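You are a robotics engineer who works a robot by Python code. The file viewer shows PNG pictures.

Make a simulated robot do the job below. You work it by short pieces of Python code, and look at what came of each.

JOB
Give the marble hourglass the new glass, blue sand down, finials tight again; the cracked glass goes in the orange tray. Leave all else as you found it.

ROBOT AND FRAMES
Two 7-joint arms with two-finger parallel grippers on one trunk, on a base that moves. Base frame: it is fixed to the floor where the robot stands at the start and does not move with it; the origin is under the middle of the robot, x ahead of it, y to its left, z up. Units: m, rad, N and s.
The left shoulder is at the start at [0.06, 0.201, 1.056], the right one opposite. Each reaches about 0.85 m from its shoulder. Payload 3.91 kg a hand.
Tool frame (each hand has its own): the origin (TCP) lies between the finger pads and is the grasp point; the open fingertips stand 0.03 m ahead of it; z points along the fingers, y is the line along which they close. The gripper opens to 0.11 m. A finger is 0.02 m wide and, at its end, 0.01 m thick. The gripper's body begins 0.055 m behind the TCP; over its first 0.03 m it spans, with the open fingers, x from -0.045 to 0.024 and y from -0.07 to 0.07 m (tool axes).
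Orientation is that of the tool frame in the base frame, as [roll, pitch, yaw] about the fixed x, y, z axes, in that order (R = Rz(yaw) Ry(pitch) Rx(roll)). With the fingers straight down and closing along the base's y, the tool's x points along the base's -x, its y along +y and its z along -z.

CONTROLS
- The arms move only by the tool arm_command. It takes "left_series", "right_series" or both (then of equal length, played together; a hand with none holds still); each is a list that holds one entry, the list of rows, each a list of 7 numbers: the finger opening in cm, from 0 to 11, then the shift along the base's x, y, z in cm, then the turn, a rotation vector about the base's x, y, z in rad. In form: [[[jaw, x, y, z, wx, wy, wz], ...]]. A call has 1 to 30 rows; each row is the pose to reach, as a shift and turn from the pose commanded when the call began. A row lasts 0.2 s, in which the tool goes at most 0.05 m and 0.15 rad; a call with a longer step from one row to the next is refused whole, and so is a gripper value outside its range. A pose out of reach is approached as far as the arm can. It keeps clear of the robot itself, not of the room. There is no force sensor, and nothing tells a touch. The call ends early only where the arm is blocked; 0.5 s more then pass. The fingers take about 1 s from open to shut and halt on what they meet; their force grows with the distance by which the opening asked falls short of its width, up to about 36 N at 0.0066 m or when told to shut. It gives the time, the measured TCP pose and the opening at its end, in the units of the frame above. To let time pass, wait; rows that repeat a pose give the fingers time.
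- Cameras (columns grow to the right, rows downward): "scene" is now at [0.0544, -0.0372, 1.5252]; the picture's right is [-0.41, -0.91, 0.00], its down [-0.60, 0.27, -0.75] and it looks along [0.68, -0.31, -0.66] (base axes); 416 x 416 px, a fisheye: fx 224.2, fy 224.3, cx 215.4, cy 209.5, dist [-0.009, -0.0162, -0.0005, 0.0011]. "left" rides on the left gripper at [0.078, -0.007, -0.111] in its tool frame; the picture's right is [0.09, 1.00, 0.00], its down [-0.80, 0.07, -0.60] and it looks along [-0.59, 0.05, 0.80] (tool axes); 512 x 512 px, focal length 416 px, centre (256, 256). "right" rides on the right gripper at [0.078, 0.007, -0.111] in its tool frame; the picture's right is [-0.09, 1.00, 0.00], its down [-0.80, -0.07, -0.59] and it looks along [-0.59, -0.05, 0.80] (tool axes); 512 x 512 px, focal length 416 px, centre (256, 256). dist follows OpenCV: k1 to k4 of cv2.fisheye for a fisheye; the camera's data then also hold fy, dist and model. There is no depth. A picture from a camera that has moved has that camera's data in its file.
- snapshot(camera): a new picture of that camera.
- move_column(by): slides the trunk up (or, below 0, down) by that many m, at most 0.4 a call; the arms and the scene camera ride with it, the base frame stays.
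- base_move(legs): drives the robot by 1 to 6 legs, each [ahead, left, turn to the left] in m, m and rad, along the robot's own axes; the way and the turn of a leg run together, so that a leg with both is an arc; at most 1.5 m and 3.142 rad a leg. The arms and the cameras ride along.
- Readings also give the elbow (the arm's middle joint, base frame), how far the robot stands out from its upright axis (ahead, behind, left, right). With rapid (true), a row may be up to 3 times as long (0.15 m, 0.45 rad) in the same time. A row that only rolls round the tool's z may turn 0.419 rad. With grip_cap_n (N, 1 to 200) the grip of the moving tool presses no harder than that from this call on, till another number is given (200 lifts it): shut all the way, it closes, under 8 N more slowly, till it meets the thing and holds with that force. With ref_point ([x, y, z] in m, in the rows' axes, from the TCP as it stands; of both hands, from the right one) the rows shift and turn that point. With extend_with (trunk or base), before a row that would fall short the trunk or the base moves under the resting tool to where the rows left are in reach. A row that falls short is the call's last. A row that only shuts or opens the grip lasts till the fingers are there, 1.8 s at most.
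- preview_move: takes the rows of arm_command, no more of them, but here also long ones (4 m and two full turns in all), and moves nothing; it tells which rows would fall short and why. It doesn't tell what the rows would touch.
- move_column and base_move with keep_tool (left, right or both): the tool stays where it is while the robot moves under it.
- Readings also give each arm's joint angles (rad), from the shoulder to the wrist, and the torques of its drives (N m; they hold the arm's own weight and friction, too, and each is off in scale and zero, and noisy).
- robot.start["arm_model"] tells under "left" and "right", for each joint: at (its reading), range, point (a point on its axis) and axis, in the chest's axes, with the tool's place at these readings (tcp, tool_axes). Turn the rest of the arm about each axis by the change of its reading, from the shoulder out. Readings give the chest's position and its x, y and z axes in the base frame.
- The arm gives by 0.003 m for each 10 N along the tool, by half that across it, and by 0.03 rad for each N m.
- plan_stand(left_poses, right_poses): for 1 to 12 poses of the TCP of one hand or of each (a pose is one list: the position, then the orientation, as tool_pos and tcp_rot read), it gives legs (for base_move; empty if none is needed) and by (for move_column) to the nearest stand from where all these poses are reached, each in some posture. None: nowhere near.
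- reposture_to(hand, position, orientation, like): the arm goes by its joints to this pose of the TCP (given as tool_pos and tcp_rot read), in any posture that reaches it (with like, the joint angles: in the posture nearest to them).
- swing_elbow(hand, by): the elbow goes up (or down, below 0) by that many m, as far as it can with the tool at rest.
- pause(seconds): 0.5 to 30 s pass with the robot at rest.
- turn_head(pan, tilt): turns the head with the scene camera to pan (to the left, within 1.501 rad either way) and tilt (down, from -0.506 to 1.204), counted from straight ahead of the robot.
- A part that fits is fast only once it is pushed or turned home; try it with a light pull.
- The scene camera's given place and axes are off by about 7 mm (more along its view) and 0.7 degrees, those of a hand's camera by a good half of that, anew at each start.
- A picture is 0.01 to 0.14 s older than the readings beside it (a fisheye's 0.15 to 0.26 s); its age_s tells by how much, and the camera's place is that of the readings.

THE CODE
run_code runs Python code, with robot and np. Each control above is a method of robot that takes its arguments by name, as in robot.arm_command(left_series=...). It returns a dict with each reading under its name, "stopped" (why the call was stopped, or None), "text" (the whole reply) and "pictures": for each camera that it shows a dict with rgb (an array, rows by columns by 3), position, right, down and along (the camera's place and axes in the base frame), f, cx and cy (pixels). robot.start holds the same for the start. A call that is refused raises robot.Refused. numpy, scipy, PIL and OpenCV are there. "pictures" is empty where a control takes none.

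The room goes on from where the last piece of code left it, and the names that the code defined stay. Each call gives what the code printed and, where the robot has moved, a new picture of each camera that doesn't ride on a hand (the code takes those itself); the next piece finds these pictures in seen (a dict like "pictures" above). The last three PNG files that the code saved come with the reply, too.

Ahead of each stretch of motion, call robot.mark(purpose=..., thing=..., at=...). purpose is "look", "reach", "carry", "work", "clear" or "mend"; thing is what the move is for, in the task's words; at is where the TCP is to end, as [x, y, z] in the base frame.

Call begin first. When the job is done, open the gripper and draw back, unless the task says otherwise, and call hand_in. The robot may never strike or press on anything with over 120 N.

Request:
begin()

```text
The code runs in /workdir/runs/start0.
clock: 0.0
left_tool_pos: [0.4418, 0.1918, 1.0992]
left_tcp_rot: [3.141, -0.003, 3.141]
left_opening: 0.11
left_joint angles: [-0.239, 0.286, 0.002, 1.604, -0.349, 1.351, 0.333]
left_joint torques: [-5.84, -9.24, 4.88, -5.37, -0.16, -0.11, 0.0]
left_elbow: [0.1536, 0.2926, 1.3654]
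right_tool_pos: [0.3741, -0.2408, 1.0901]
right_tcp_rot: [-3.141, -0.002, -3.141]
right_opening: 0.11
right_joint angles: [-0.169, 0.065, -0.033, 1.845, -0.358, 1.299, 0.244]
right_joint torques: [-2.11, -5.72, 1.9, -6.19, 0.03, -0.02, 0.0]
right_elbow: [0.0824, -0.3145, 1.3758]
trunk travel left (down, up): [-0.5, 0.09]
robot x, y, heading: [0.0027, 0.001, 0.001]
stands out: [0.49, 0.287, 0.36, 0.381]
chest position: [0.0008, -0.0007, 1.0594]
chest axes: [[1.0, 0.0, -0.0014], [0.0, 1.0, 0.0001], [0.0014, -0.0001, 1.0]]
head pan, tilt: [-0.422, 0.721]
at 0 s; pictures: scene
```

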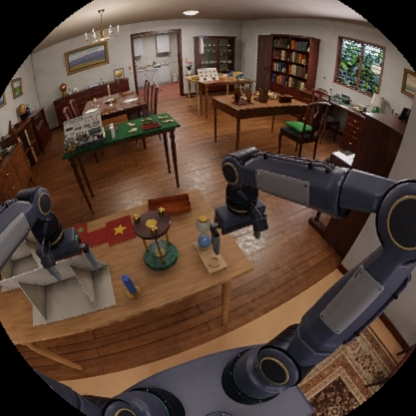

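```python
from PIL import Image
import cv2, os
print(robot.start.keys())
print(robot.start['arm_model'])
def save(p,name,scale=2,crop=None):
    a=p['rgb']
    if crop: a=a[crop[1]:crop[3],crop[0]:crop[2]]
    a=cv2.resize(a,None,fx=scale,fy=scale,interpolation=cv2.INTER_CUBIC)
    Image.fromarray(a).save(name)
P={}
for c in ['scene','left','right']:
    r=robot.snapshot(camera=c)
    p=r['pictures'][c]
    P[c]=p
    print(c,{k:v for k,v in p.items() if k!='rgb'})
save(P['scene'],'s.png',5,(20,170,270,340))
save(P['left'],'l.png',2)
save(P['right'],'r.png',2)
```

```text
dict_keys(['stopped', 'text', 'clock', 'left_tool_pos', 'left_tcp_rot', 'left_opening', 'left_joint angles', 'left_joint torques', 'left_elbow', 'right_tool_pos', 'right_tcp_rot', 'right_opening', 'right_joint angles', 'right_joint torques', 'right_elbow', 'trunk travel left (down, up)', 'robot x, y, heading', 'stands out', 'chest position', 'chest axes', 'head pan, tilt', 'pictures', 'arm_model'])
{'left': {'at': [-0.23841, 0.28554, 0.00175, 1.60413, -0.34889, 1.35158, 0.33371], 'range': [[-2.25147, 2.25147], [-1.46608, 2.05949], [-2.56563, 2.56563], [0.03491, 2.6529], [-2.86234, 2.86234], [-2.00713, 2.00713], [-3.00197, 3.00197]], 'point': [[0.0587, 0.1463, -0.1549], [0.0585, 0.2015, -0.0037], [0.0861, 0.2286, 0.09], [0.1506, 0.2917, 0.3088], [0.2427, 0.2597, 0.2872], [0.4384, 0.1919, 0.2415], [0.4386, 0.1919, 0.1715]], 'axis': [[-0.0013, 0.343, 0.9393], [0.2366, 0.9128, -0.333], [-0.2725, -0.2666, -0.9245], [0.2383, 0.9122, -0.3333], [-0.9226, 0.3198, 0.2157], [0.3277, 0.9448, 0.0004], [-0.0019, 0.0002, 1.0]], 'slides': [False, False, False, False, False, False, False], 'tcp': [0.4388, 0.1918, 0.0364], 'tool_axes': [[-1.0, 0.0001, -0.0019], [0.0001, 1.0, -0.0002], [0.0019, -0.0002, -1.0]]}, 'right':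 {'at': [-0.16982, 0.06493, -0.03403, 1.84534, -0.35797, 1.298, 0.24452], 'range': [[-2.25147, 2.25147], [-1.46608, 2.05949], [-2.56563, 2.56563], [0.03491, 2.6529], [-2.86234, 2.86234], [-2.00713, 2.00713], [-3.00197, 3.00197]], 'point': [[0.0587, -0.1461, -0.1549], [0.0585, -0.2013, -0.0037], [0.0649, -0.2349, 0.0918], [0.0797, -0.3134, 0.3145], [0.173, -0.2901, 0.2878], [0.3713, -0.2406, 0.2309], [0.3714, -0.2406, 0.1609]], 'axis': [[0.0013, 0.3428, -0.9394], [-0.1694, 0.9259, 0.3376], [0.0626, -0.3318, 0.9413], [-0.1359, 0.9315, 0.3374], [0.9348, 0.2334, -0.2678], [-0.2423, 0.9702, -0.0003], [0.0017, 0.0001, -1.0]], 'slides': [False, False, False, False, False, False, False], 'tcp': [0.3717, -0.2406, 0.0259], 'tool_axes': [[-1.0, -0.0002, -0.0017], [-0.0002, 1.0, 0.0001], [0.0017, 0.0001, -1.0]]}}
scene {'position': array([ 0.0544, -0.0372,  1.5252]), 'right': array([-4.106e-01, -9.118e-01,  5.000e-04]), 'down': array([-0.6034,  0.2713, -0.7499]), 'along': array([ 0.6836, -0.3082, -0.6616]), 'f': 224.2, 'cx': 215.4, 'cy': 209.5, 'fy': 224.3, 'dist': array([-0.009 , -0.0162, -0.0005,  0.0011]), 'model': 'fisheye', 'age_s': 0.2}
left {'position': array([0.3635, 0.1855, 1.2077]), 'right': array([-0.0876,  0.9961, -0.0018]), 'down': array([0.8014, 0.0717, 0.5939]), 'along': array([ 0.5918,  0.0505, -0.8045]), 'f': 416.2, 'cx': 256.0, 'cy': 256.0, 'age_s': 0.031}
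right {'position': array([ 0.2958, -0.2343,  1.2002]), 'right': array([ 0.0892,  0.996 , -0.0014]), 'down': array([ 0.8009, -0.071 ,  0.5946]), 'along': array([ 0.5922, -0.0542, -0.804 ]), 'f': 416.2, 'cx': 256.0, 'cy': 256.0, 'age_s': 0.02}
at 0 s; pictures: s.png, l.png, r.png
```

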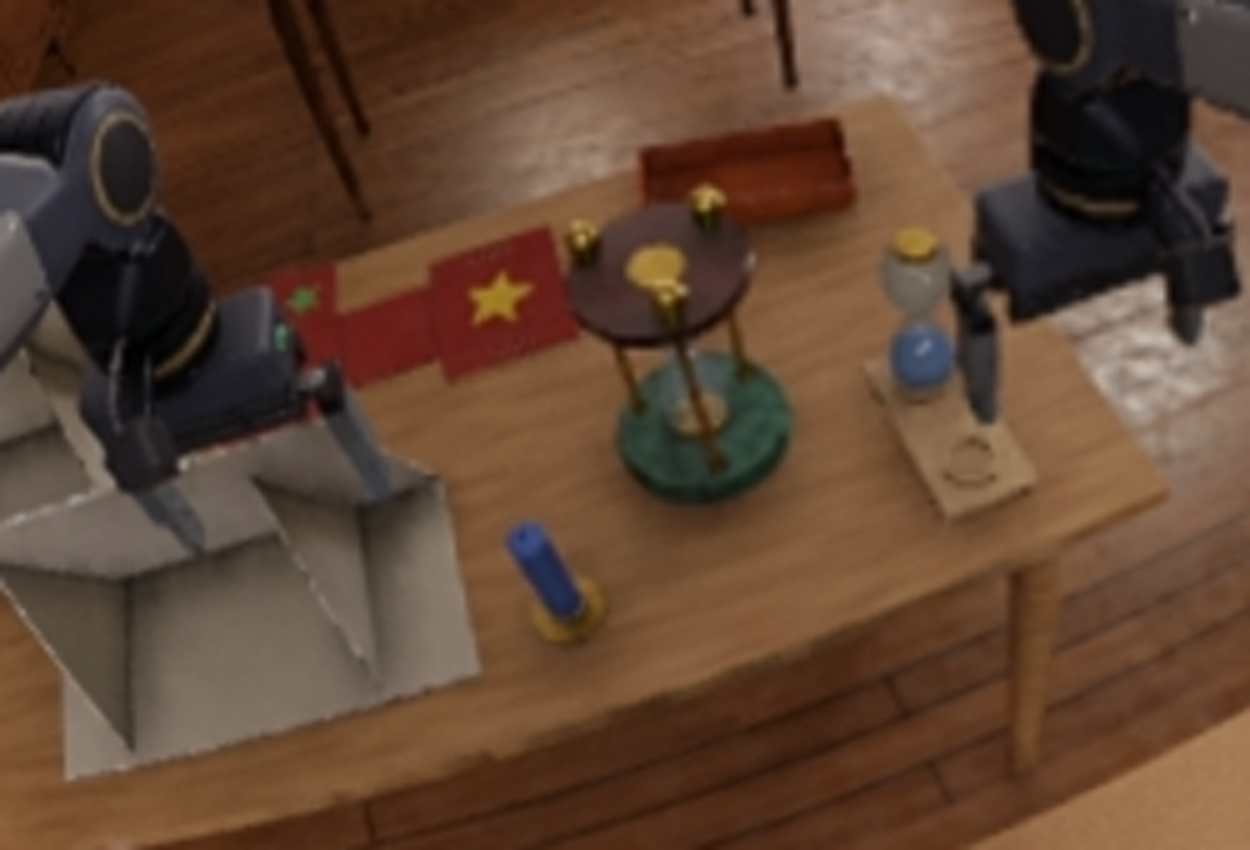

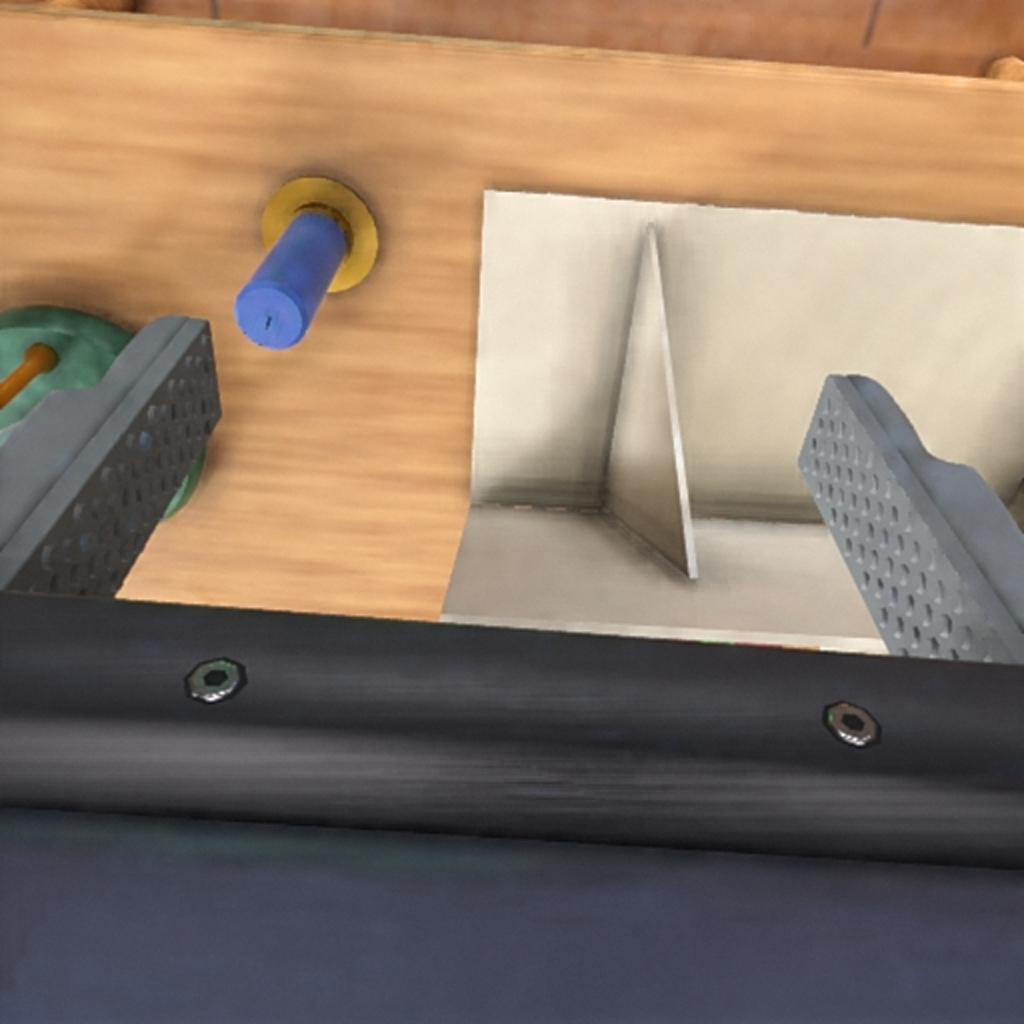

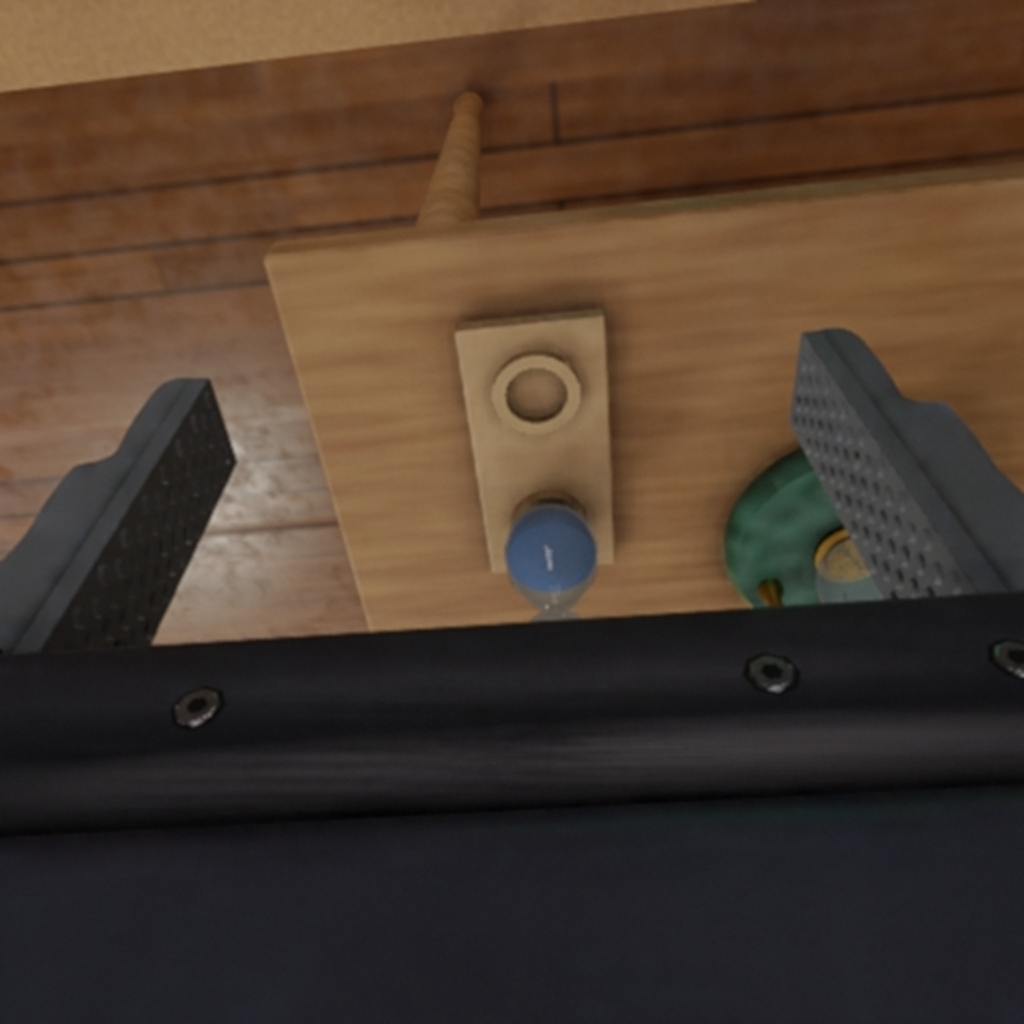

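```python
from scipy.spatial.transform import Rotation as Rot
from scipy.optimize import least_squares
np.set_printoptions(precision=4,suppress=True,linewidth=150)
def camR(p):
    R=np.array([p['right'],p['down'],p['along']],float).T
    u,s,vt=np.linalg.svd(R); return u@vt
def ray(p,u,v):
    R=camR(p)
    if p.get('model')=='fisheye':
        K=np.array([[p['f'],0,p['cx']],[0,p['fy'],p['cy']],[0,0,1]])
        n=cv2.fisheye.undistortPoints(np.array([[[u,v]]],float),K,np.array(p['dist'],float))[0,0]
        d=np.array([n[0],n[1],1])
    else:
        d=np.array([(u-p['cx'])/p['f'],(v-p['cy'])/p['f'],1])
    d=R@d
    return np.array(p['position'],float),d/np.linalg.norm(d)
def proj(p,X):
    X=np.atleast_2d(np.array(X,float))
    c=(X-p['position'])@camR(p)
    if p.get('model')=='fisheye':
        r=np.hypot(c[:,0],c[:,1]); th=np.arctan2(r,c[:,2]); k=p['dist']
        td=th*(1+k[0]*th**2+k[1]*th**4+k[2]*th**6+k[3]*th**8)
        o=np.stack([p['cx']+p['f']*td*c[:,0]/r,p['cy']+p['fy']*td*c[:,1]/r],1)
    else:
        o=np.stack([p['cx']+p['f']*c[:,0]/c[:,2],p['cy']+p['f']*c[:,1]/c[:,2]],1)
    return o
def onz(p,u,v,z):
    o,d=ray(p,u,v); return o+d*(z-o[2])/d[2]
def tri(obs):
    A=np.zeros((3,3));b=np.zeros(3)
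    for p,u,v in obs:
        o,d=ray(p,u,v);M=np.eye(3)-np.outer(d,d);A+=M;b+=M@o
    X=np.linalg.solve(A,b)
    return X,[np.round(proj(p,X)[0]-[u,v],1) for p,u,v in obs]
def S(x,y,sc=5,o=(20,170)): return ((x+.5)/sc-.5+o[0],(y+.5)/sc-.5+o[1])
def H(x,y): return ((x+.5)/2-.5,(y+.5)/2-.5)
s,l,r=P['scene'],P['left'],P['right']
print('table corner',tri([(s,*S(1166,490)),(r,*H(266,258))]))
print('rack ring',tri([(s,*S(970,460)),(r,*H(535,394))]))
print('rack corner',tri([(s,*S(1036,478)),(r,*H(456,332))]))
print('rack corner',tri([(s,*S(950,514)),(r,*H(603,316))]))
print('blue',tri([(s,*S(921,356)),(r,*H(551,548))]))
print('candle top',tri([(s,*S(526,538)),(l,*H(270,316))]))
print('card corner',tri([(s,*S(480,674)),(l,*H(485,190))]))
save(s,'s.png',10,(120,190,230,290))
save(r,'r.png',6,(340,200,480,310))
```

```text
table corner (array([ 0.4174, -0.3557,  0.8297]), [array([0.5, 0. ]), array([2.1, 0.9])])
rack ring (array([ 0.5127, -0.2401,  0.8095]), [array([0.9, 1. ]), array([2. , 4.5])])
rack corner (array([ 0.4646, -0.2737,  0.8299]), [array([1.2, 0.8]), array([3.6, 4.6])])
rack corner (array([ 0.4662, -0.2037,  0.8218]), [array([1., 1.]), array([2.4, 4.7])])
blue (array([ 0.6128, -0.2398,  0.8215]), [array([0.6, 1.9]), array([0.5, 6.9])])
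candle top (array([0.514 , 0.0954, 0.8881]), [array([-0.2,  1.6]), array([-3.4,  6. ])])
card corner (array([0.4836, 0.1781, 0.7826]), [array([-0.5,  1. ]), array([-3.5,  3.2])])
at 0 s; pictures: s.png, r.png
```

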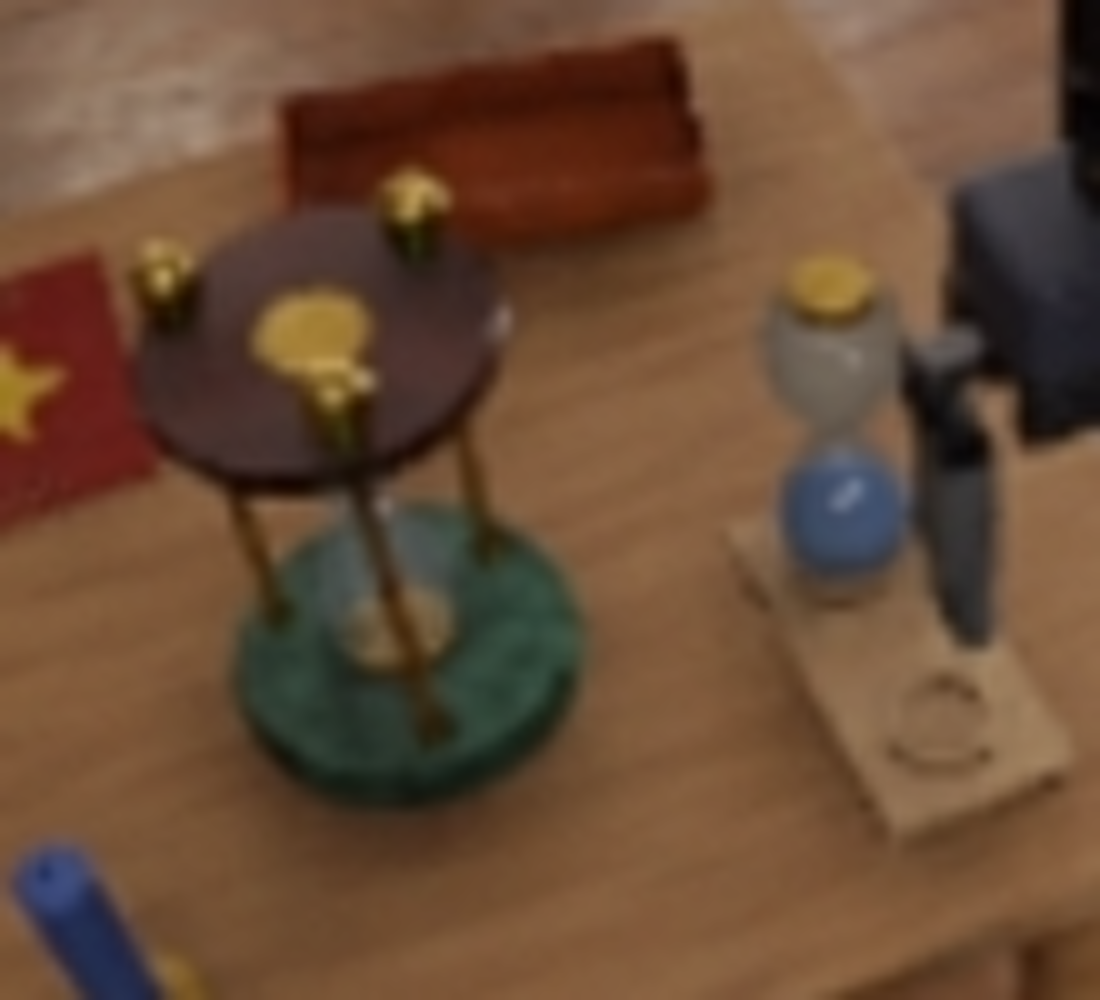

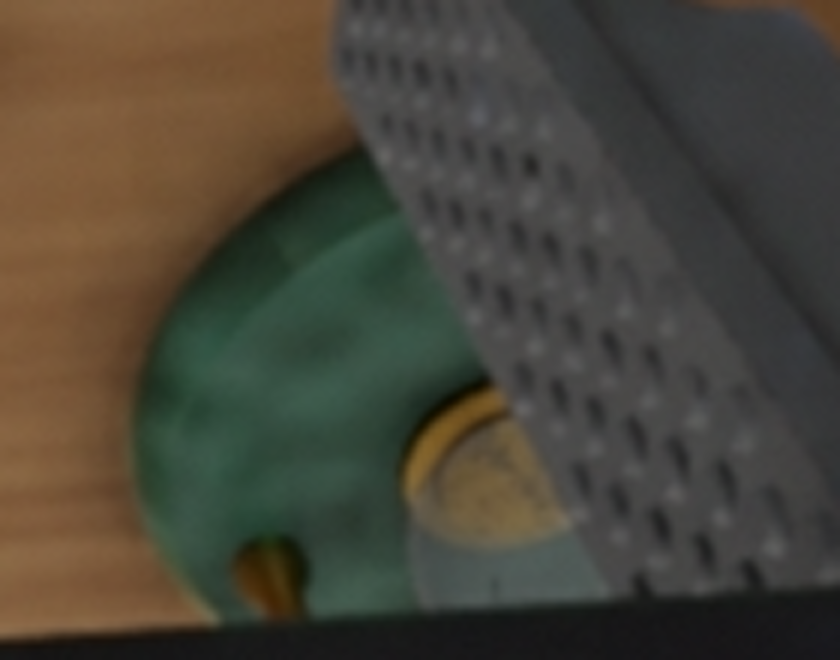

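```python
save(l,'l.png',6,(0,130,140,290))
S10=lambda x,y:S(x,y,10,(120,190))
print('postC base',tri([(s,*S10(432,730)),(l,*H(40,358))]))
print('postB base',tri([(s,*S10(487,550)),(r,*S(272,572,6,(340,200)))]))
for z in [0.76,0.78,0.80,0.82]:
    print(z,'edge L',onz(l,*H(0,10),z),onz(l,*H(1000,82),z),'edge R',onz(r,*H(266,258),z),onz(r,*H(1020,178),z))
    print('    scene',onz(s,*S(1166,490),z),onz(s,*S(890,96),z),onz(s,*S(370,795),z))
    print('    marble',onz(l,*H(205,455),z+.015),onz(l,*H(50,310),z),onz(r,*H(725,540),z+.01), 'cap',onz(r,*S(495,480,6,(340,200)),z+.025),onz(s,*S10(398,628),z+.025))
```

```text
postC base (array([ 0.5875, -0.0512,  0.8051]), [array([0.1, 1.6]), array([-2.2,  5.6])])
postB base (array([ 0.6777, -0.1001,  0.7961]), [array([0.2, 1.2]), array([-0.1,  4. ])])
0.76 edge L [ 0.4259 -0.048   0.76  ] [0.4142 0.4256 0.76  ] edge R [ 0.4391 -0.3806  0.76  ] [0.4328 0.011  0.76  ]
    scene [ 0.4548 -0.3858  0.76  ] [ 1.0526 -0.374   0.76  ] [0.4211 0.2935 0.76  ]
    marble [0.6548 0.0204 0.775 ] [ 0.5739 -0.0603  0.76  ] [ 0.6474 -0.1259  0.77  ] cap [ 0.6584 -0.0516  0.785 ] [ 0.6671 -0.0541  0.785 ]
0.78 edge L [ 0.4231 -0.0376  0.78  ] [0.4119 0.4149 0.78  ] edge R [ 0.4326 -0.3739  0.78  ] [ 0.4265 -0.0002  0.78  ]
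    scene [ 0.4443 -0.3767  0.78  ] [ 1.0265 -0.3652  0.78  ] [0.4115 0.2848 0.78  ]
    marble [0.6413 0.028  0.795 ] [ 0.5645 -0.0493  0.78  ] [ 0.6311 -0.1309  0.79  ] cap [ 0.6409 -0.0604  0.805 ] [ 0.6506 -0.0536  0.805 ]
0.8 edge L [ 0.4203 -0.0271  0.8   ] [0.4097 0.4042 0.8   ] edge R [ 0.4261 -0.3673  0.8   ] [ 0.4203 -0.0113  0.8   ]
    scene [ 0.4338 -0.3675  0.8   ] [ 1.0004 -0.3564  0.8   ] [0.402  0.2762 0.8   ]
    marble [0.6279 0.0356 0.815 ] [ 0.5551 -0.0383  0.8   ] [ 0.6147 -0.136   0.81  ] cap [ 0.6234 -0.0692  0.825 ] [ 0.634  -0.0532  0.825 ]
0.82 edge L [ 0.4175 -0.0167  0.82  ] [0.4074 0.3935 0.82  ] edge R [ 0.4196 -0.3606  0.82  ] [ 0.4141 -0.0225  0.82  ]
    scene [ 0.4234 -0.3584  0.82  ] [ 0.9743 -0.3476  0.82  ] [0.3924 0.2675 0.82  ]
    marble [0.6144 0.0433 0.835 ] [ 0.5457 -0.0273  0.82  ] [ 0.5984 -0.141   0.83  ] cap [ 0.606 -0.078  0.845] [ 0.6174 -0.0527  0.845 ]
at 0 s; pictures: l.png
```

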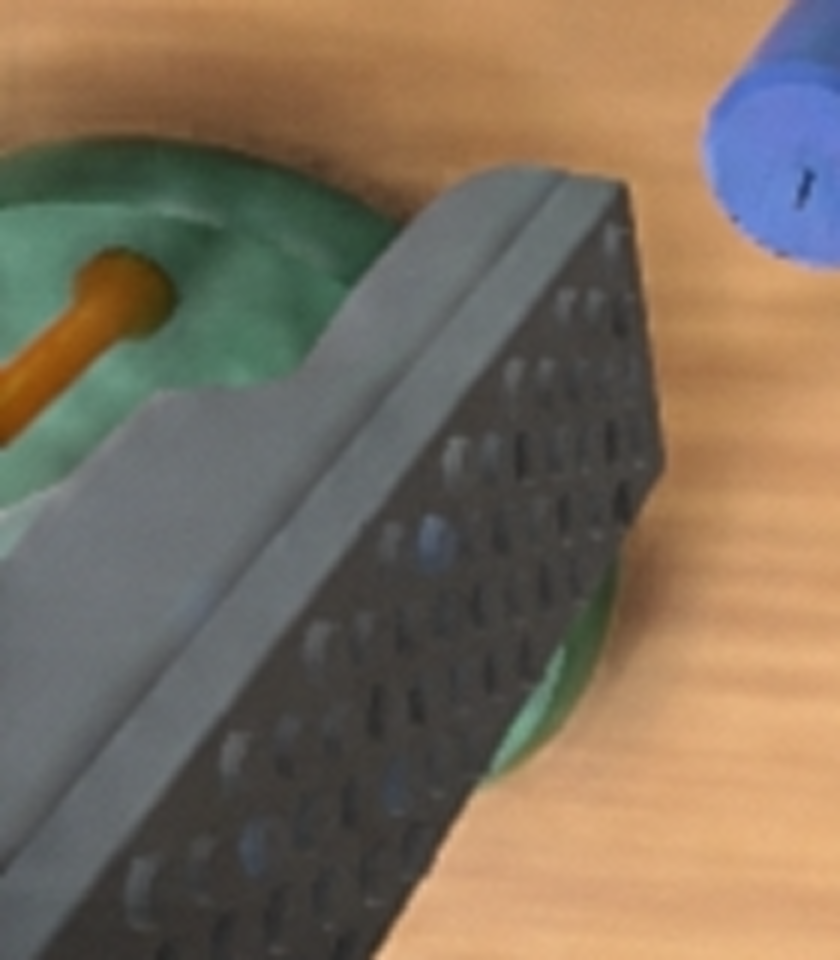

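```python
L6=lambda x,y:S(x,y,6,(0,130)); R6=lambda x,y:S(x,y,6,(340,200))
top=[(l,L6(*q)) for q in [(0,207),(100,203),(220,222),(300,258),(345,285),(565,650),(500,760)]]+[(r,R6(*q)) for q in [(390,215),(300,265),(220,355)]]
bot=[(l,L6(*q)) for q in [(0,152),(120,137),(250,153),(380,205)]]+[(r,R6(*q)) for q in [(350,148),(250,205),(170,305),(138,410)]]
def res(x):
    o=[np.linalg.norm(onz(p,*q,x[3])[:2]-x[:2])-x[2] for p,q in top]+[np.linalg.norm(onz(p,*q,x[4])[:2]-x[:2])-x[2] for p,q in bot]
    return np.array(o)*1000
f=least_squares(res,[.64,-.05,.075,.8,.78]);print(f.x,f.fun)
zt=f.x[3]
print(onz(l,*L6(125,295),zt+.003),onz(r,*R6(272,572),zt+.003))
pb={k:onz(s,*S10(*q),zt) for k,q in dict(A=(277,612),B=(487,550),C=(432,730)).items()};print(pb)
for z in [.94,.96,.98,1.0,1.02]:
    print(z,[onz(s,*S10(*q),z) for q in [(170,315),(415,250),(342,440),(312,335)]], 'newcap',onz(s,*S10(830,282),z))
print('rack',onz(r,*H(535,394),.80),onz(r,*H(548,520),.80),onz(s,*S10(835,570),.80),onz(s,*S10(940,718),.80))
print('tray',[onz(s,*S10(*q),.81) for q in [(280,100),(680,36),(712,180)]])
```

```text
[ 0.6372 -0.0522  0.0719  0.7995  0.7726] [-1.314  -0.6127  1.1233  0.8543  0.6331  0.1689 -1.9082 -1.6624  0.135  -0.2048  0.6587 -0.1317  0.567   1.4106 -2.9909 -0.0025  0.8929  2.3833]
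[ 0.582  -0.0481  0.8025] [ 0.6648 -0.1027  0.8025]
{'A': array([ 0.683 , -0.0067,  0.7995]), 'B': array([ 0.6815, -0.1007,  0.7995]), 'C': array([ 0.5994, -0.0533,  0.7995])}
0.94 [array([ 0.7229, -0.0023,  0.94  ]), array([ 0.7193, -0.103 ,  0.94  ]), array([ 0.6307, -0.0527,  0.94  ]), array([ 0.6889, -0.0539,  0.94  ])] newcap [ 0.636 -0.246  0.94 ]
0.96 [array([ 0.7001, -0.0035,  0.96  ]), array([ 0.6965, -0.1007,  0.96  ]), array([ 0.611 , -0.0521,  0.96  ]), array([ 0.6672, -0.0533,  0.96  ])] newcap [ 0.6161 -0.2388  0.96  ]
0.98 [array([ 0.6772, -0.0047,  0.98  ]), array([ 0.6738, -0.0985,  0.98  ]), array([ 0.5913, -0.0516,  0.98  ]), array([ 0.6455, -0.0528,  0.98  ])] newcap [ 0.5962 -0.2317  0.98  ]
1.0 [array([ 0.6544, -0.0059,  1.    ]), array([ 0.6511, -0.0962,  1.    ]), array([ 0.5716, -0.0511,  1.    ]), array([ 0.6238, -0.0522,  1.    ])] newcap [ 0.5763 -0.2245  1.    ]
1.02 [array([ 0.6315, -0.0071,  1.02  ]), array([ 0.6284, -0.094 ,  1.02  ]), array([ 0.5519, -0.0506,  1.02  ]), array([ 0.6021, -0.0516,  1.02  ])] newcap [ 0.5565 -0.2174  1.02  ]
rack [ 0.5122 -0.242   0.8   ] [ 0.598  -0.2405  0.8   ] [ 0.6127 -0.2328  0.8   ] [ 0.5259 -0.2419  0.8   ]
tray [array([ 1.0117, -0.0776,  0.81  ]), array([ 0.9732, -0.2896,  0.81  ]), array([ 0.856 , -0.2664,  0.81  ])]
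at 0 s; pictures: none, as the robot has not moved
```

```python
print('leg foot',onz(r,*H(468,100),0), onz(s,*S(1025,770),0))
for q in [(110,395),(140,378),(170,367),(215,352),(250,343)]:
    print(q,[onz(s,*q,z) for z in (0.9,0.775,0.3)])
print('card top L', [onz(l,*H(442,620),z) for z in (.88,.9,.92,.94)], 'card base', onz(l,*H(472,505),.777),onz(l,*H(485,190),.777))
def rpy(R): return Rot.from_matrix(R).as_euler('xyz')
def Rm(e): return Rot.from_euler('xyz',e).as_matrix()
D=np.diag([-1.,1,-1])
def Rz(a): return Rot.from_rotvec([0,0,a]).as_matrix()
def Ry(a): return Rot.from_rotvec([0,a,0]).as_matrix()
def Rx(a): return Rot.from_rotvec([a,0,0]).as_matrix()
def pose(p,R): return list(map(float,p))+list(map(float,rpy(R)))
fin=[pose([.666,-.005,1.06],D),pose([.665,-.101,1.06],D),pose([.582,-.05,1.01],D)]
for extra in [[],[pose([.92,-.17,.82],Rz(np.pi/2)@D)],[pose([.92,-.17,.82],Ry(-.5)@Rz(np.pi/2)@D)]]:
    o=robot.plan_stand(right_poses=fin+extra); print(o['text'])
save(s,'s.png',3)
```

```text
leg foot [ 0.5039 -0.3133  0.    ] [ 0.5154 -0.3155  0.    ]
(110, 395) [array([0.1358, 0.2332, 0.9   ]), array([0.1521, 0.2872, 0.775 ]), array([0.2139, 0.4927, 0.3   ])]
(140, 378) [array([0.1694, 0.1289, 0.9   ]), array([0.1924, 0.1621, 0.775 ]), array([0.2798, 0.2882, 0.3   ])]
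(170, 367) [array([0.1778, 0.0381, 0.9   ]), array([0.2024, 0.0531, 0.775 ]), array([0.2962, 0.1103, 0.3   ])]
(215, 352) [array([ 0.1753, -0.0908,  0.9   ]), array([ 0.1995, -0.1015,  0.775 ]), array([ 0.2913, -0.1423,  0.3   ])]
(250, 343) [array([ 0.1577, -0.188 ,  0.9   ]), array([ 0.1784, -0.2182,  0.775 ]), array([ 0.2568, -0.3328,  0.3   ])]
card top L [array([0.6799, 0.1744, 0.88  ]), array([0.6606, 0.1751, 0.9   ]), array([0.6413, 0.1758, 0.92  ]), array([0.622 , 0.1765, 0.94  ])] card base [0.6767 0.1863 0.777 ] [0.4818 0.1813 0.777 ]
legs: [[0.15, 0.075, 0.0]]
by: 0.0
legs: [[0.3, 0.0, 0.0], [0.0, 0.0, 0.262]]
by: 0.0
legs: [[0.225, 0.0, 0.0]]
by: 0.0
at 0 s; pictures: scene, s.png
```

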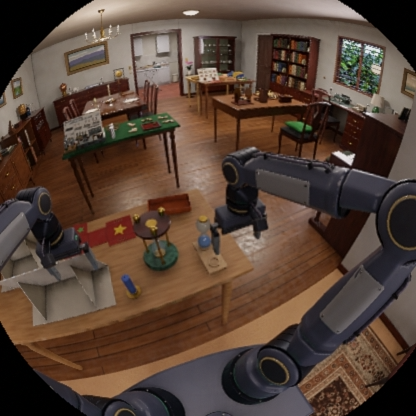

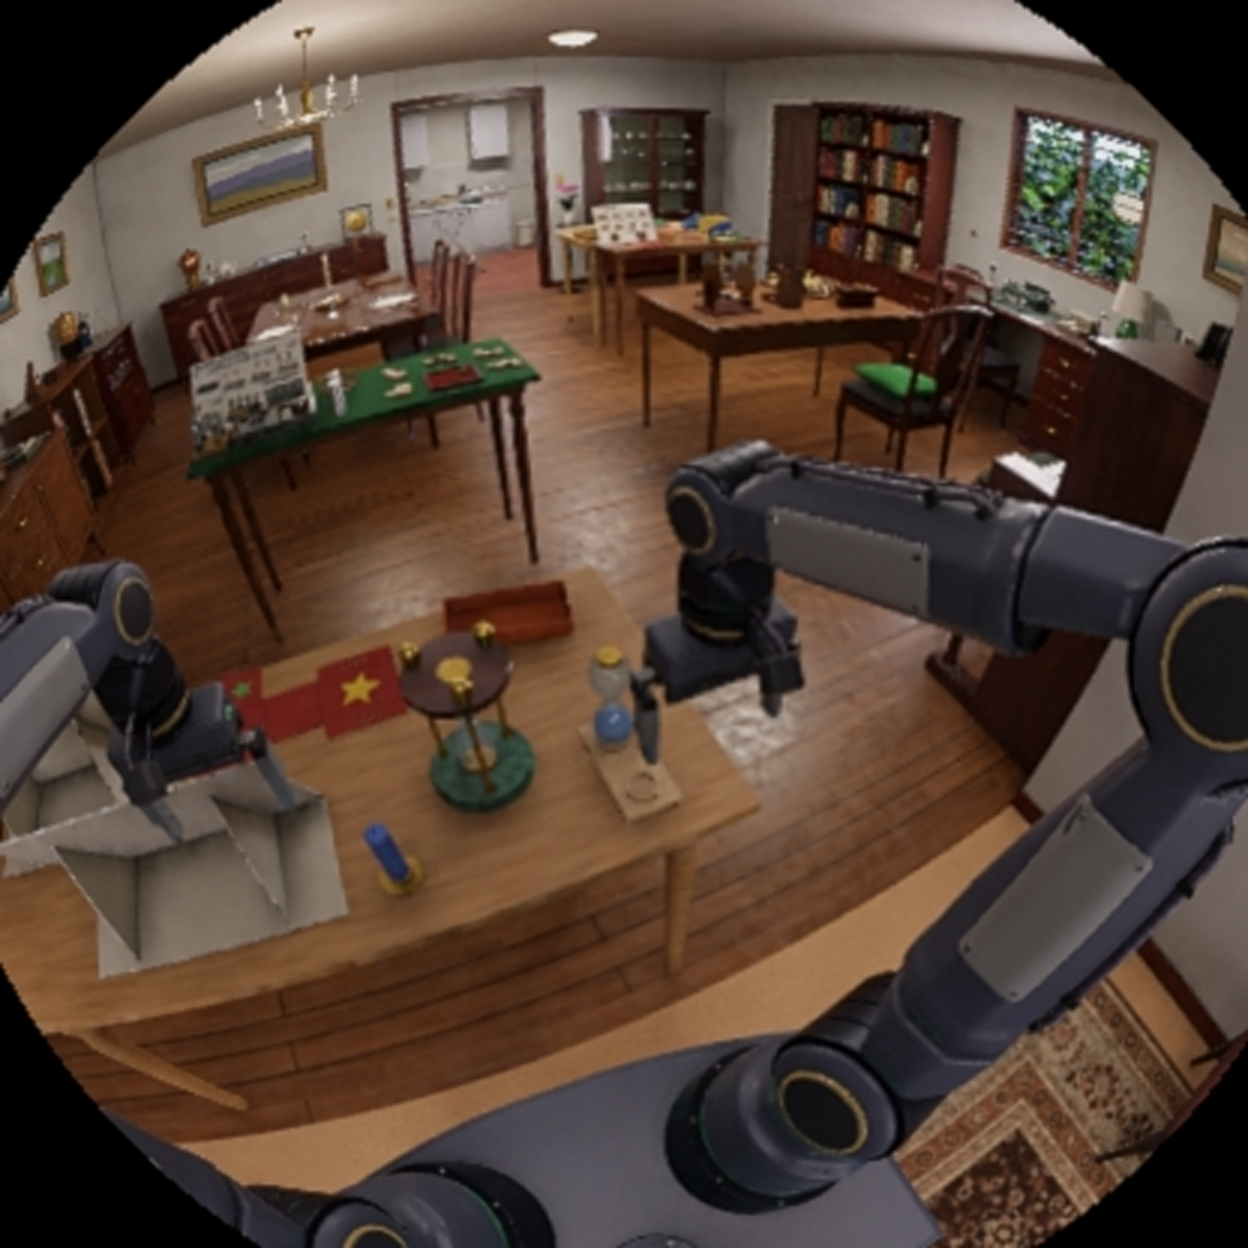

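```python
AM=robot.start['arm_model']
def fk(side,q,chest,heading=0.):
    m=AM[side];R=np.eye(3);t=np.zeros(3);pts=[]
    for i in range(7):
        a=np.array(m['axis'][i]);a/=np.linalg.norm(a);p=np.array(m['point'][i])
        pts.append(R@p+t)
        Ri=Rot.from_rotvec(a*(q[i]-m['at'][i])).as_matrix()
        t=R@(p-Ri@p)+t;R=R@Ri
    C=Rz(heading)
    return C@(R@np.array(m['tcp'])+t)+chest, C@R@np.array(m['tool_axes']).T, [C@p+chest for p in pts]
def ik(side,p,R,chest,q0,heading=0.):
    lo,hi=np.array(AM[side]['range']).T
    def f(q):
        a,b,_=fk(side,q,chest,heading)
        return np.r_[(a-p)*10,Rot.from_matrix(b@R.T).as_rotvec(),0.01*(q-q0)]
    o=least_squares(f,np.clip(q0,lo+.05,hi-.05),bounds=(lo+.03,hi-.03))
    return o.x,np.linalg.norm(o.fun[:3])/10,np.linalg.norm(o.fun[3:6])
def tool(zdir,xdir):
    z=np.array(zdir,float);z/=np.linalg.norm(z);x=np.array(xdir,float);x-=z*(x@z);x/=np.linalg.norm(x)
    return np.array([x,np.cross(z,x),z]).T
qr=np.array(AM['right']['at']);ql=np.array(AM['left']['at'])
for ch in [np.array([.2,0,1.059]),np.array([.22,0,1.059])]:
    print(ch)
    for n,p,R in [('A',[.666,-.005,1.05],D),('B',[.665,-.101,1.01],D),('C',[.582,-.05,1.01],D),('tray',[.91,-.17,.83],Rz(np.pi/2)@D),('tray15',[.91,-.17,.83],Ry(-.25)@Rz(np.pi/2)@D),('tray-15',[.91,-.17,.83],Ry(-.25)@Rz(-np.pi/2)@D),('tray30',[.91,-.17,.83],Ry(-.5)@Rz(np.pi/2)@D),
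       ('side',[.637,-.052,.93],tool([.5,.87,0],[0,0,1])),('side45',[.637,-.052,.93],tool([.5,.87,-1],[0,0,1])),('rackside',[.6,-.24,.93],tool([.5,.87,0],[0,0,1])),('top',[.637,-.052,1.15],D)]:
        q,e,a=ik('right',np.array(p),R,ch,qr);print(n,q.round(2),round(e,4),round(a,3))
    for n,p,R in [('plate',[.6,.01,.97],tool([.5,-.87,0],[-1,0,0])),('plate2',[.6,.01,.97],tool([.5,-.87,0],[1,0,0]))]:
        q,e,a=ik('left',np.array(p),R,ch,ql);print(n,q.round(2),round(e,4),round(a,3),fk('left',q,ch)[2][3])
```

```text
[0.2   0.    1.059]
A [-0.54  0.65  0.03  1.41 -0.33  1.28  0.69] 0.0 0.0
B [-0.35  0.54 -0.    1.62 -0.36  1.13  0.53] 0.0 0.0
C [-0.51  0.45  0.05  1.85 -0.36  1.06  0.77] 0.0 0.0
tray [-0.03  1.59  0.01  0.06 -0.36  1.5  -1.51] 0.0006 0.012
tray15 [ 0.03  1.27  0.17  0.77 -0.64  0.94 -1.27] 0.0 0.0
tray-15 [-0.14  1.28 -0.29  0.77 -0.1   0.88  1.67] 0.0 0.0
tray30 [ 0.04  1.15  0.13  1.09 -0.9   0.54 -0.97] 0.0 0.0
side [ 0.26  0.93  0.02  2.17  1.85  1.24 -0.13] 0.0 0.0
side45 [-0.06  0.53  0.04  2.16  1.43  0.29  0.75] 0.0 0.001
rackside [ 0.74  0.75 -0.08  2.02  1.26  1.42  0.17] 0.0 0.0
top [-0.52  0.45  0.07  1.36 -0.32  1.53  0.63] 0.0 0.0
plate [-0.15  0.86 -0.24  2.34  2.1   1.44 -1.69] 0.0 0.001 [0.5105 0.2408 1.2772]
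plate2 [ 0.29  0.85  0.23  2.34 -1.11 -1.13 -1.87] 0.0 0.001 [0.5029 0.3454 1.2393]
[0.22  0.    1.059]
A [-0.55  0.61  0.04  1.49 -0.33  1.26  0.72] 0.0 0.0
B [-0.36  0.5   0.    1.7  -0.37  1.11  0.56] 0.0 0.0
C [-0.52  0.41  0.06  1.91 -0.36  1.05  0.8 ] 0.0 0.0
tray [-0.01  1.4   0.12  0.47 -0.49  1.32 -1.41] 0.0 0.001
tray15 [ 0.04  1.2   0.18  0.92 -0.68  0.88 -1.2 ] 0.0 0.0
tray-15 [-0.18  1.22 -0.34  0.92 -0.06  0.8   1.65] 0.0 0.0
tray30 [ 0.03  1.1   0.11  1.2  -0.95  0.49 -0.89] 0.0 0.0
side [ 0.26  0.92 -0.01  2.23  1.86  1.28 -0.19] 0.0 0.0
side45 [-0.2   0.51 -0.11  2.23  1.6   0.36  0.61] 0.0 0.001
rackside [ 0.75  0.74 -0.11  2.07  1.23  1.44  0.12] 0.0 0.0
top [-0.53  0.4   0.09  1.43 -0.32  1.52  0.67] 0.0 0.0
plate [-0.17  0.87 -0.26  2.4   2.11  1.49 -1.74] 0.0 0.001 [0.5319 0.2358 1.2764]
plate2 [ 0.29  0.86  0.23  2.4  -1.09 -1.16 -1.93] 0.0 0.001 [0.5236 0.3465 1.2375]
at 0 s; pictures: none, as the robot has not moved
```

```python
ST={}
def upd(o):
    global ST
    ST={k:v for k,v in o.items() if k not in('pictures','text')}
    return o
def brief(o=None):
    o=o or ST
    for sd in('left','right'):
        print(sd,np.array(o[sd+'_tool_pos']),np.array(o[sd+'_tcp_rot']),'open',o[sd+'_opening'],'q',np.array(o[sd+'_joint angles']),'tq',np.array(o[sd+'_joint torques']))
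    print('stopped',o.get('stopped'),'clock',o['clock'],'chest',o['chest position'],o['robot x, y, heading'])
PICS={}
def snap(c,name=None):
    o=robot.snapshot(camera=c);p=o['pictures'][c]
    if name:PICS[name]=p
    return p
PICS.update(s0=s,l0=l,r0=r)
robot.mark(purpose='reach',thing='marble hourglass',at=[0.574,-0.221,1.09])
o=upd(robot.base_move(legs=[[0.2,0.02,0.0]]));print(o['text'])
s1=snap('scene','s1');l1=snap('left','l1');r1=snap('right','r1')
save(s1,'s.png',5,(40,170,290,400));save(l1,'l.png',2);save(r1,'r.png',2)
```

```text
clock: 1.9
left_tool_pos: [0.6444, 0.2106, 1.0997]
left_tcp_rot: [3.141, -0.003, 3.141]
left_opening: 0.11
left_joint angles: [-0.251, 0.236, 0.007, 1.644, -0.351, 1.354, 0.347]
left_joint torques: [-5.68, -9.26, 4.7, -5.67, -0.14, -0.02, 0.01]
left_elbow: [0.3397, 0.3162, 1.368]
right_tool_pos: [0.5769, -0.2221, 1.0883]
right_tcp_rot: [-3.141, -0.004, -3.141]
right_opening: 0.11
right_joint angles: [-0.178, 0.012, -0.028, 1.878, -0.36, 1.309, 0.253]
right_joint torques: [-1.68, -5.36, 1.86, -6.27, 0.04, 0.06, 0.0]
right_elbow: [0.2653, -0.293, 1.3717]
trunk travel left (down, up): [-0.5, 0.09]
robot x, y, heading: [0.2014, 0.0192, 0.0]
stands out: [0.491, 0.286, 0.365, 0.384]
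chest position: [0.2166, 0.0204, 1.0575]
chest axes: [[0.9999, 0.0002, -0.0149], [-0.0002, 1.0, 0.0001], [0.0149, -0.0001, 0.9999]]
head pan, tilt: [-0.422, 0.721]
at 2 s; pictures: scene, s.png, l.png, r.png
```

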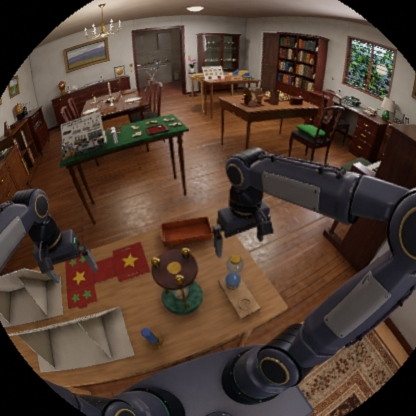

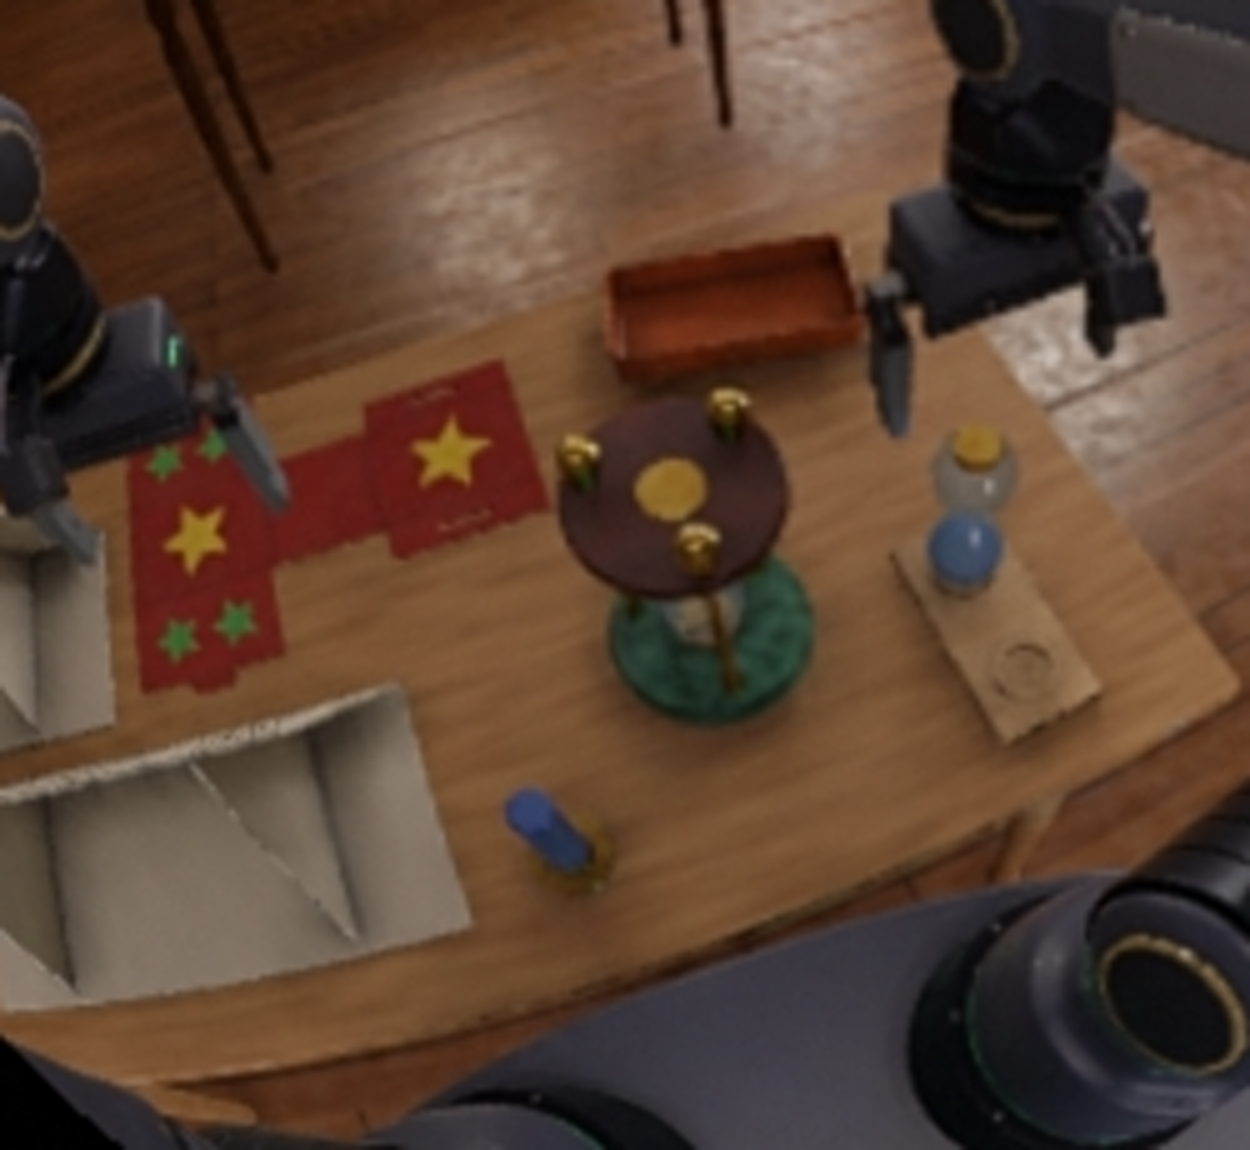

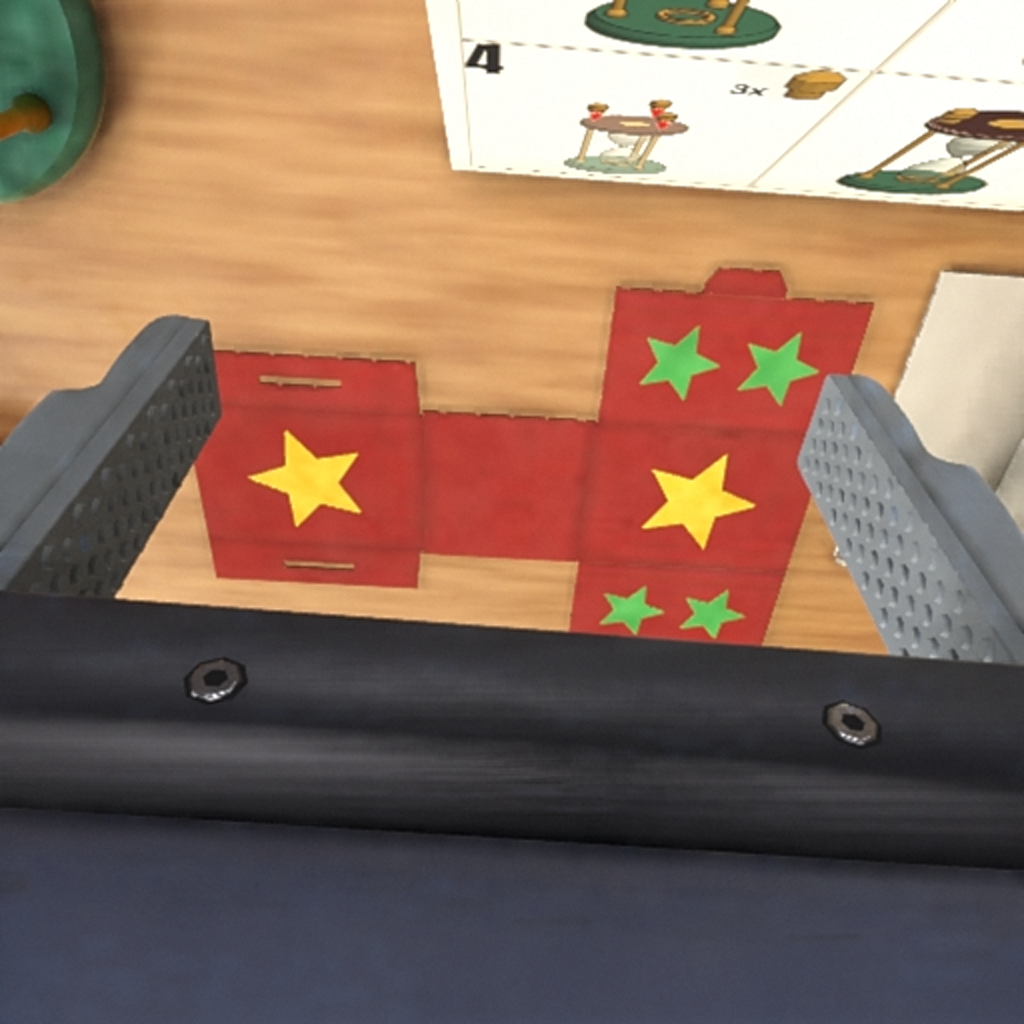

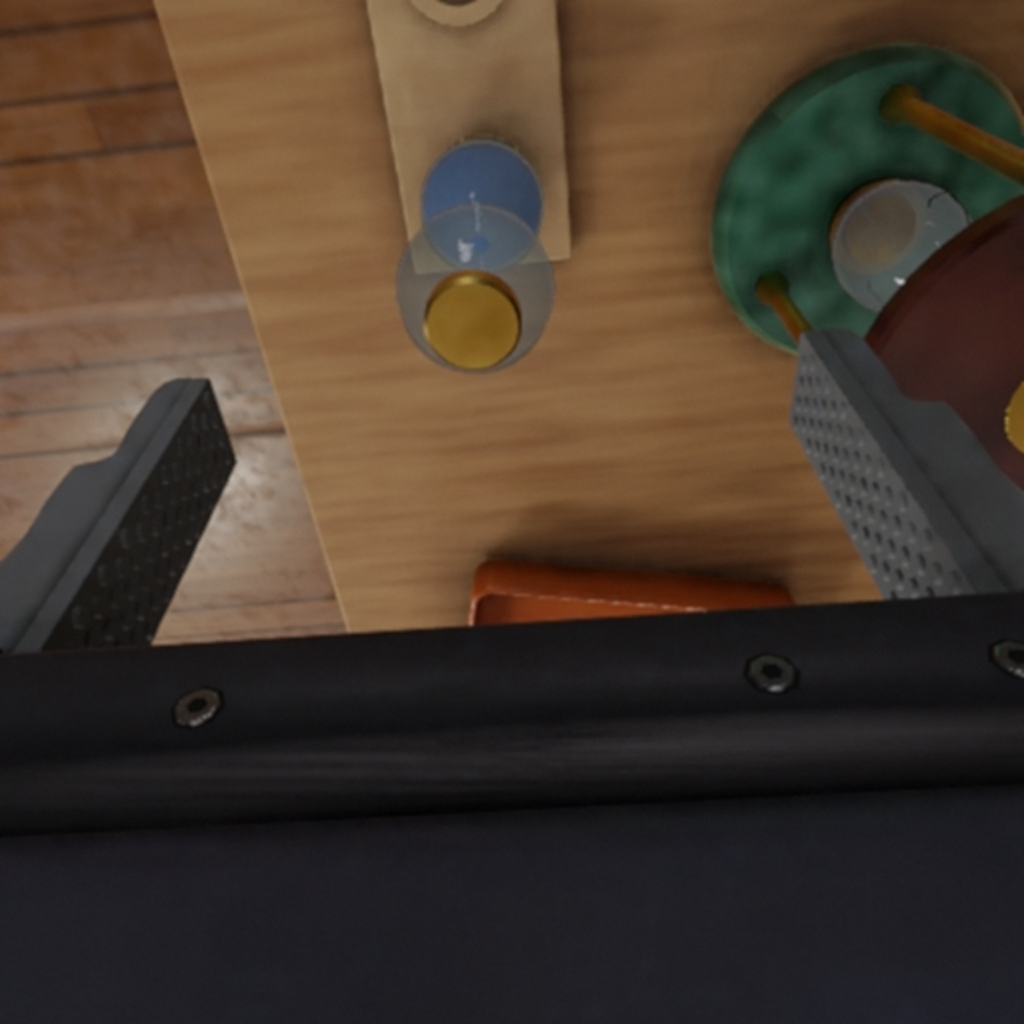

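```python
o=robot.snapshot(camera='left');print(o['text'])
l1=o['pictures']['left'];PICS['l1']=l1
save(l1,'l.png',4,(200,0,512,120))
s1=snap('scene','s1');r1=snap('right','r1')
save(s1,'s.png',10,(145,210,265,325))
save(r1,'r.png',4,(190,0,512,260))
for p in (s1,l1,r1): print({k:v for k,v in p.items() if k!='rgb'})
```

```text
taken
{'position': array([ 0.2762, -0.017 ,  1.5223]), 'right': array([-0.4104, -0.9119,  0.006 ]), 'down': array([-0.6135,  0.2712, -0.7417]), 'along': array([ 0.6747, -0.3081, -0.6707]), 'f': 224.2, 'cx': 215.4, 'cy': 209.5, 'fy': 224.3, 'dist': array([-0.009 , -0.0162, -0.0005,  0.0011]), 'model': 'fisheye', 'age_s': 0.21}
{'position': array([0.5651, 0.2055, 1.2076]), 'right': array([-0.0872,  0.9962,  0.0003]), 'down': array([0.802 , 0.0701, 0.5932]), 'along': array([ 0.5908,  0.0519, -0.8051]), 'f': 416.2, 'cx': 256.0, 'cy': 256.0, 'age_s': 0.041}
{'position': array([ 0.4994, -0.2144,  1.2006]), 'right': array([0.0875, 0.9962, 0.0001]), 'down': array([ 0.8028, -0.0706,  0.5921]), 'along': array([ 0.5898, -0.0517, -0.8059]), 'f': 416.2, 'cx': 256.0, 'cy': 256.0, 'age_s': 0.031}
at 2 s; pictures: l.png, s.png, r.png
```

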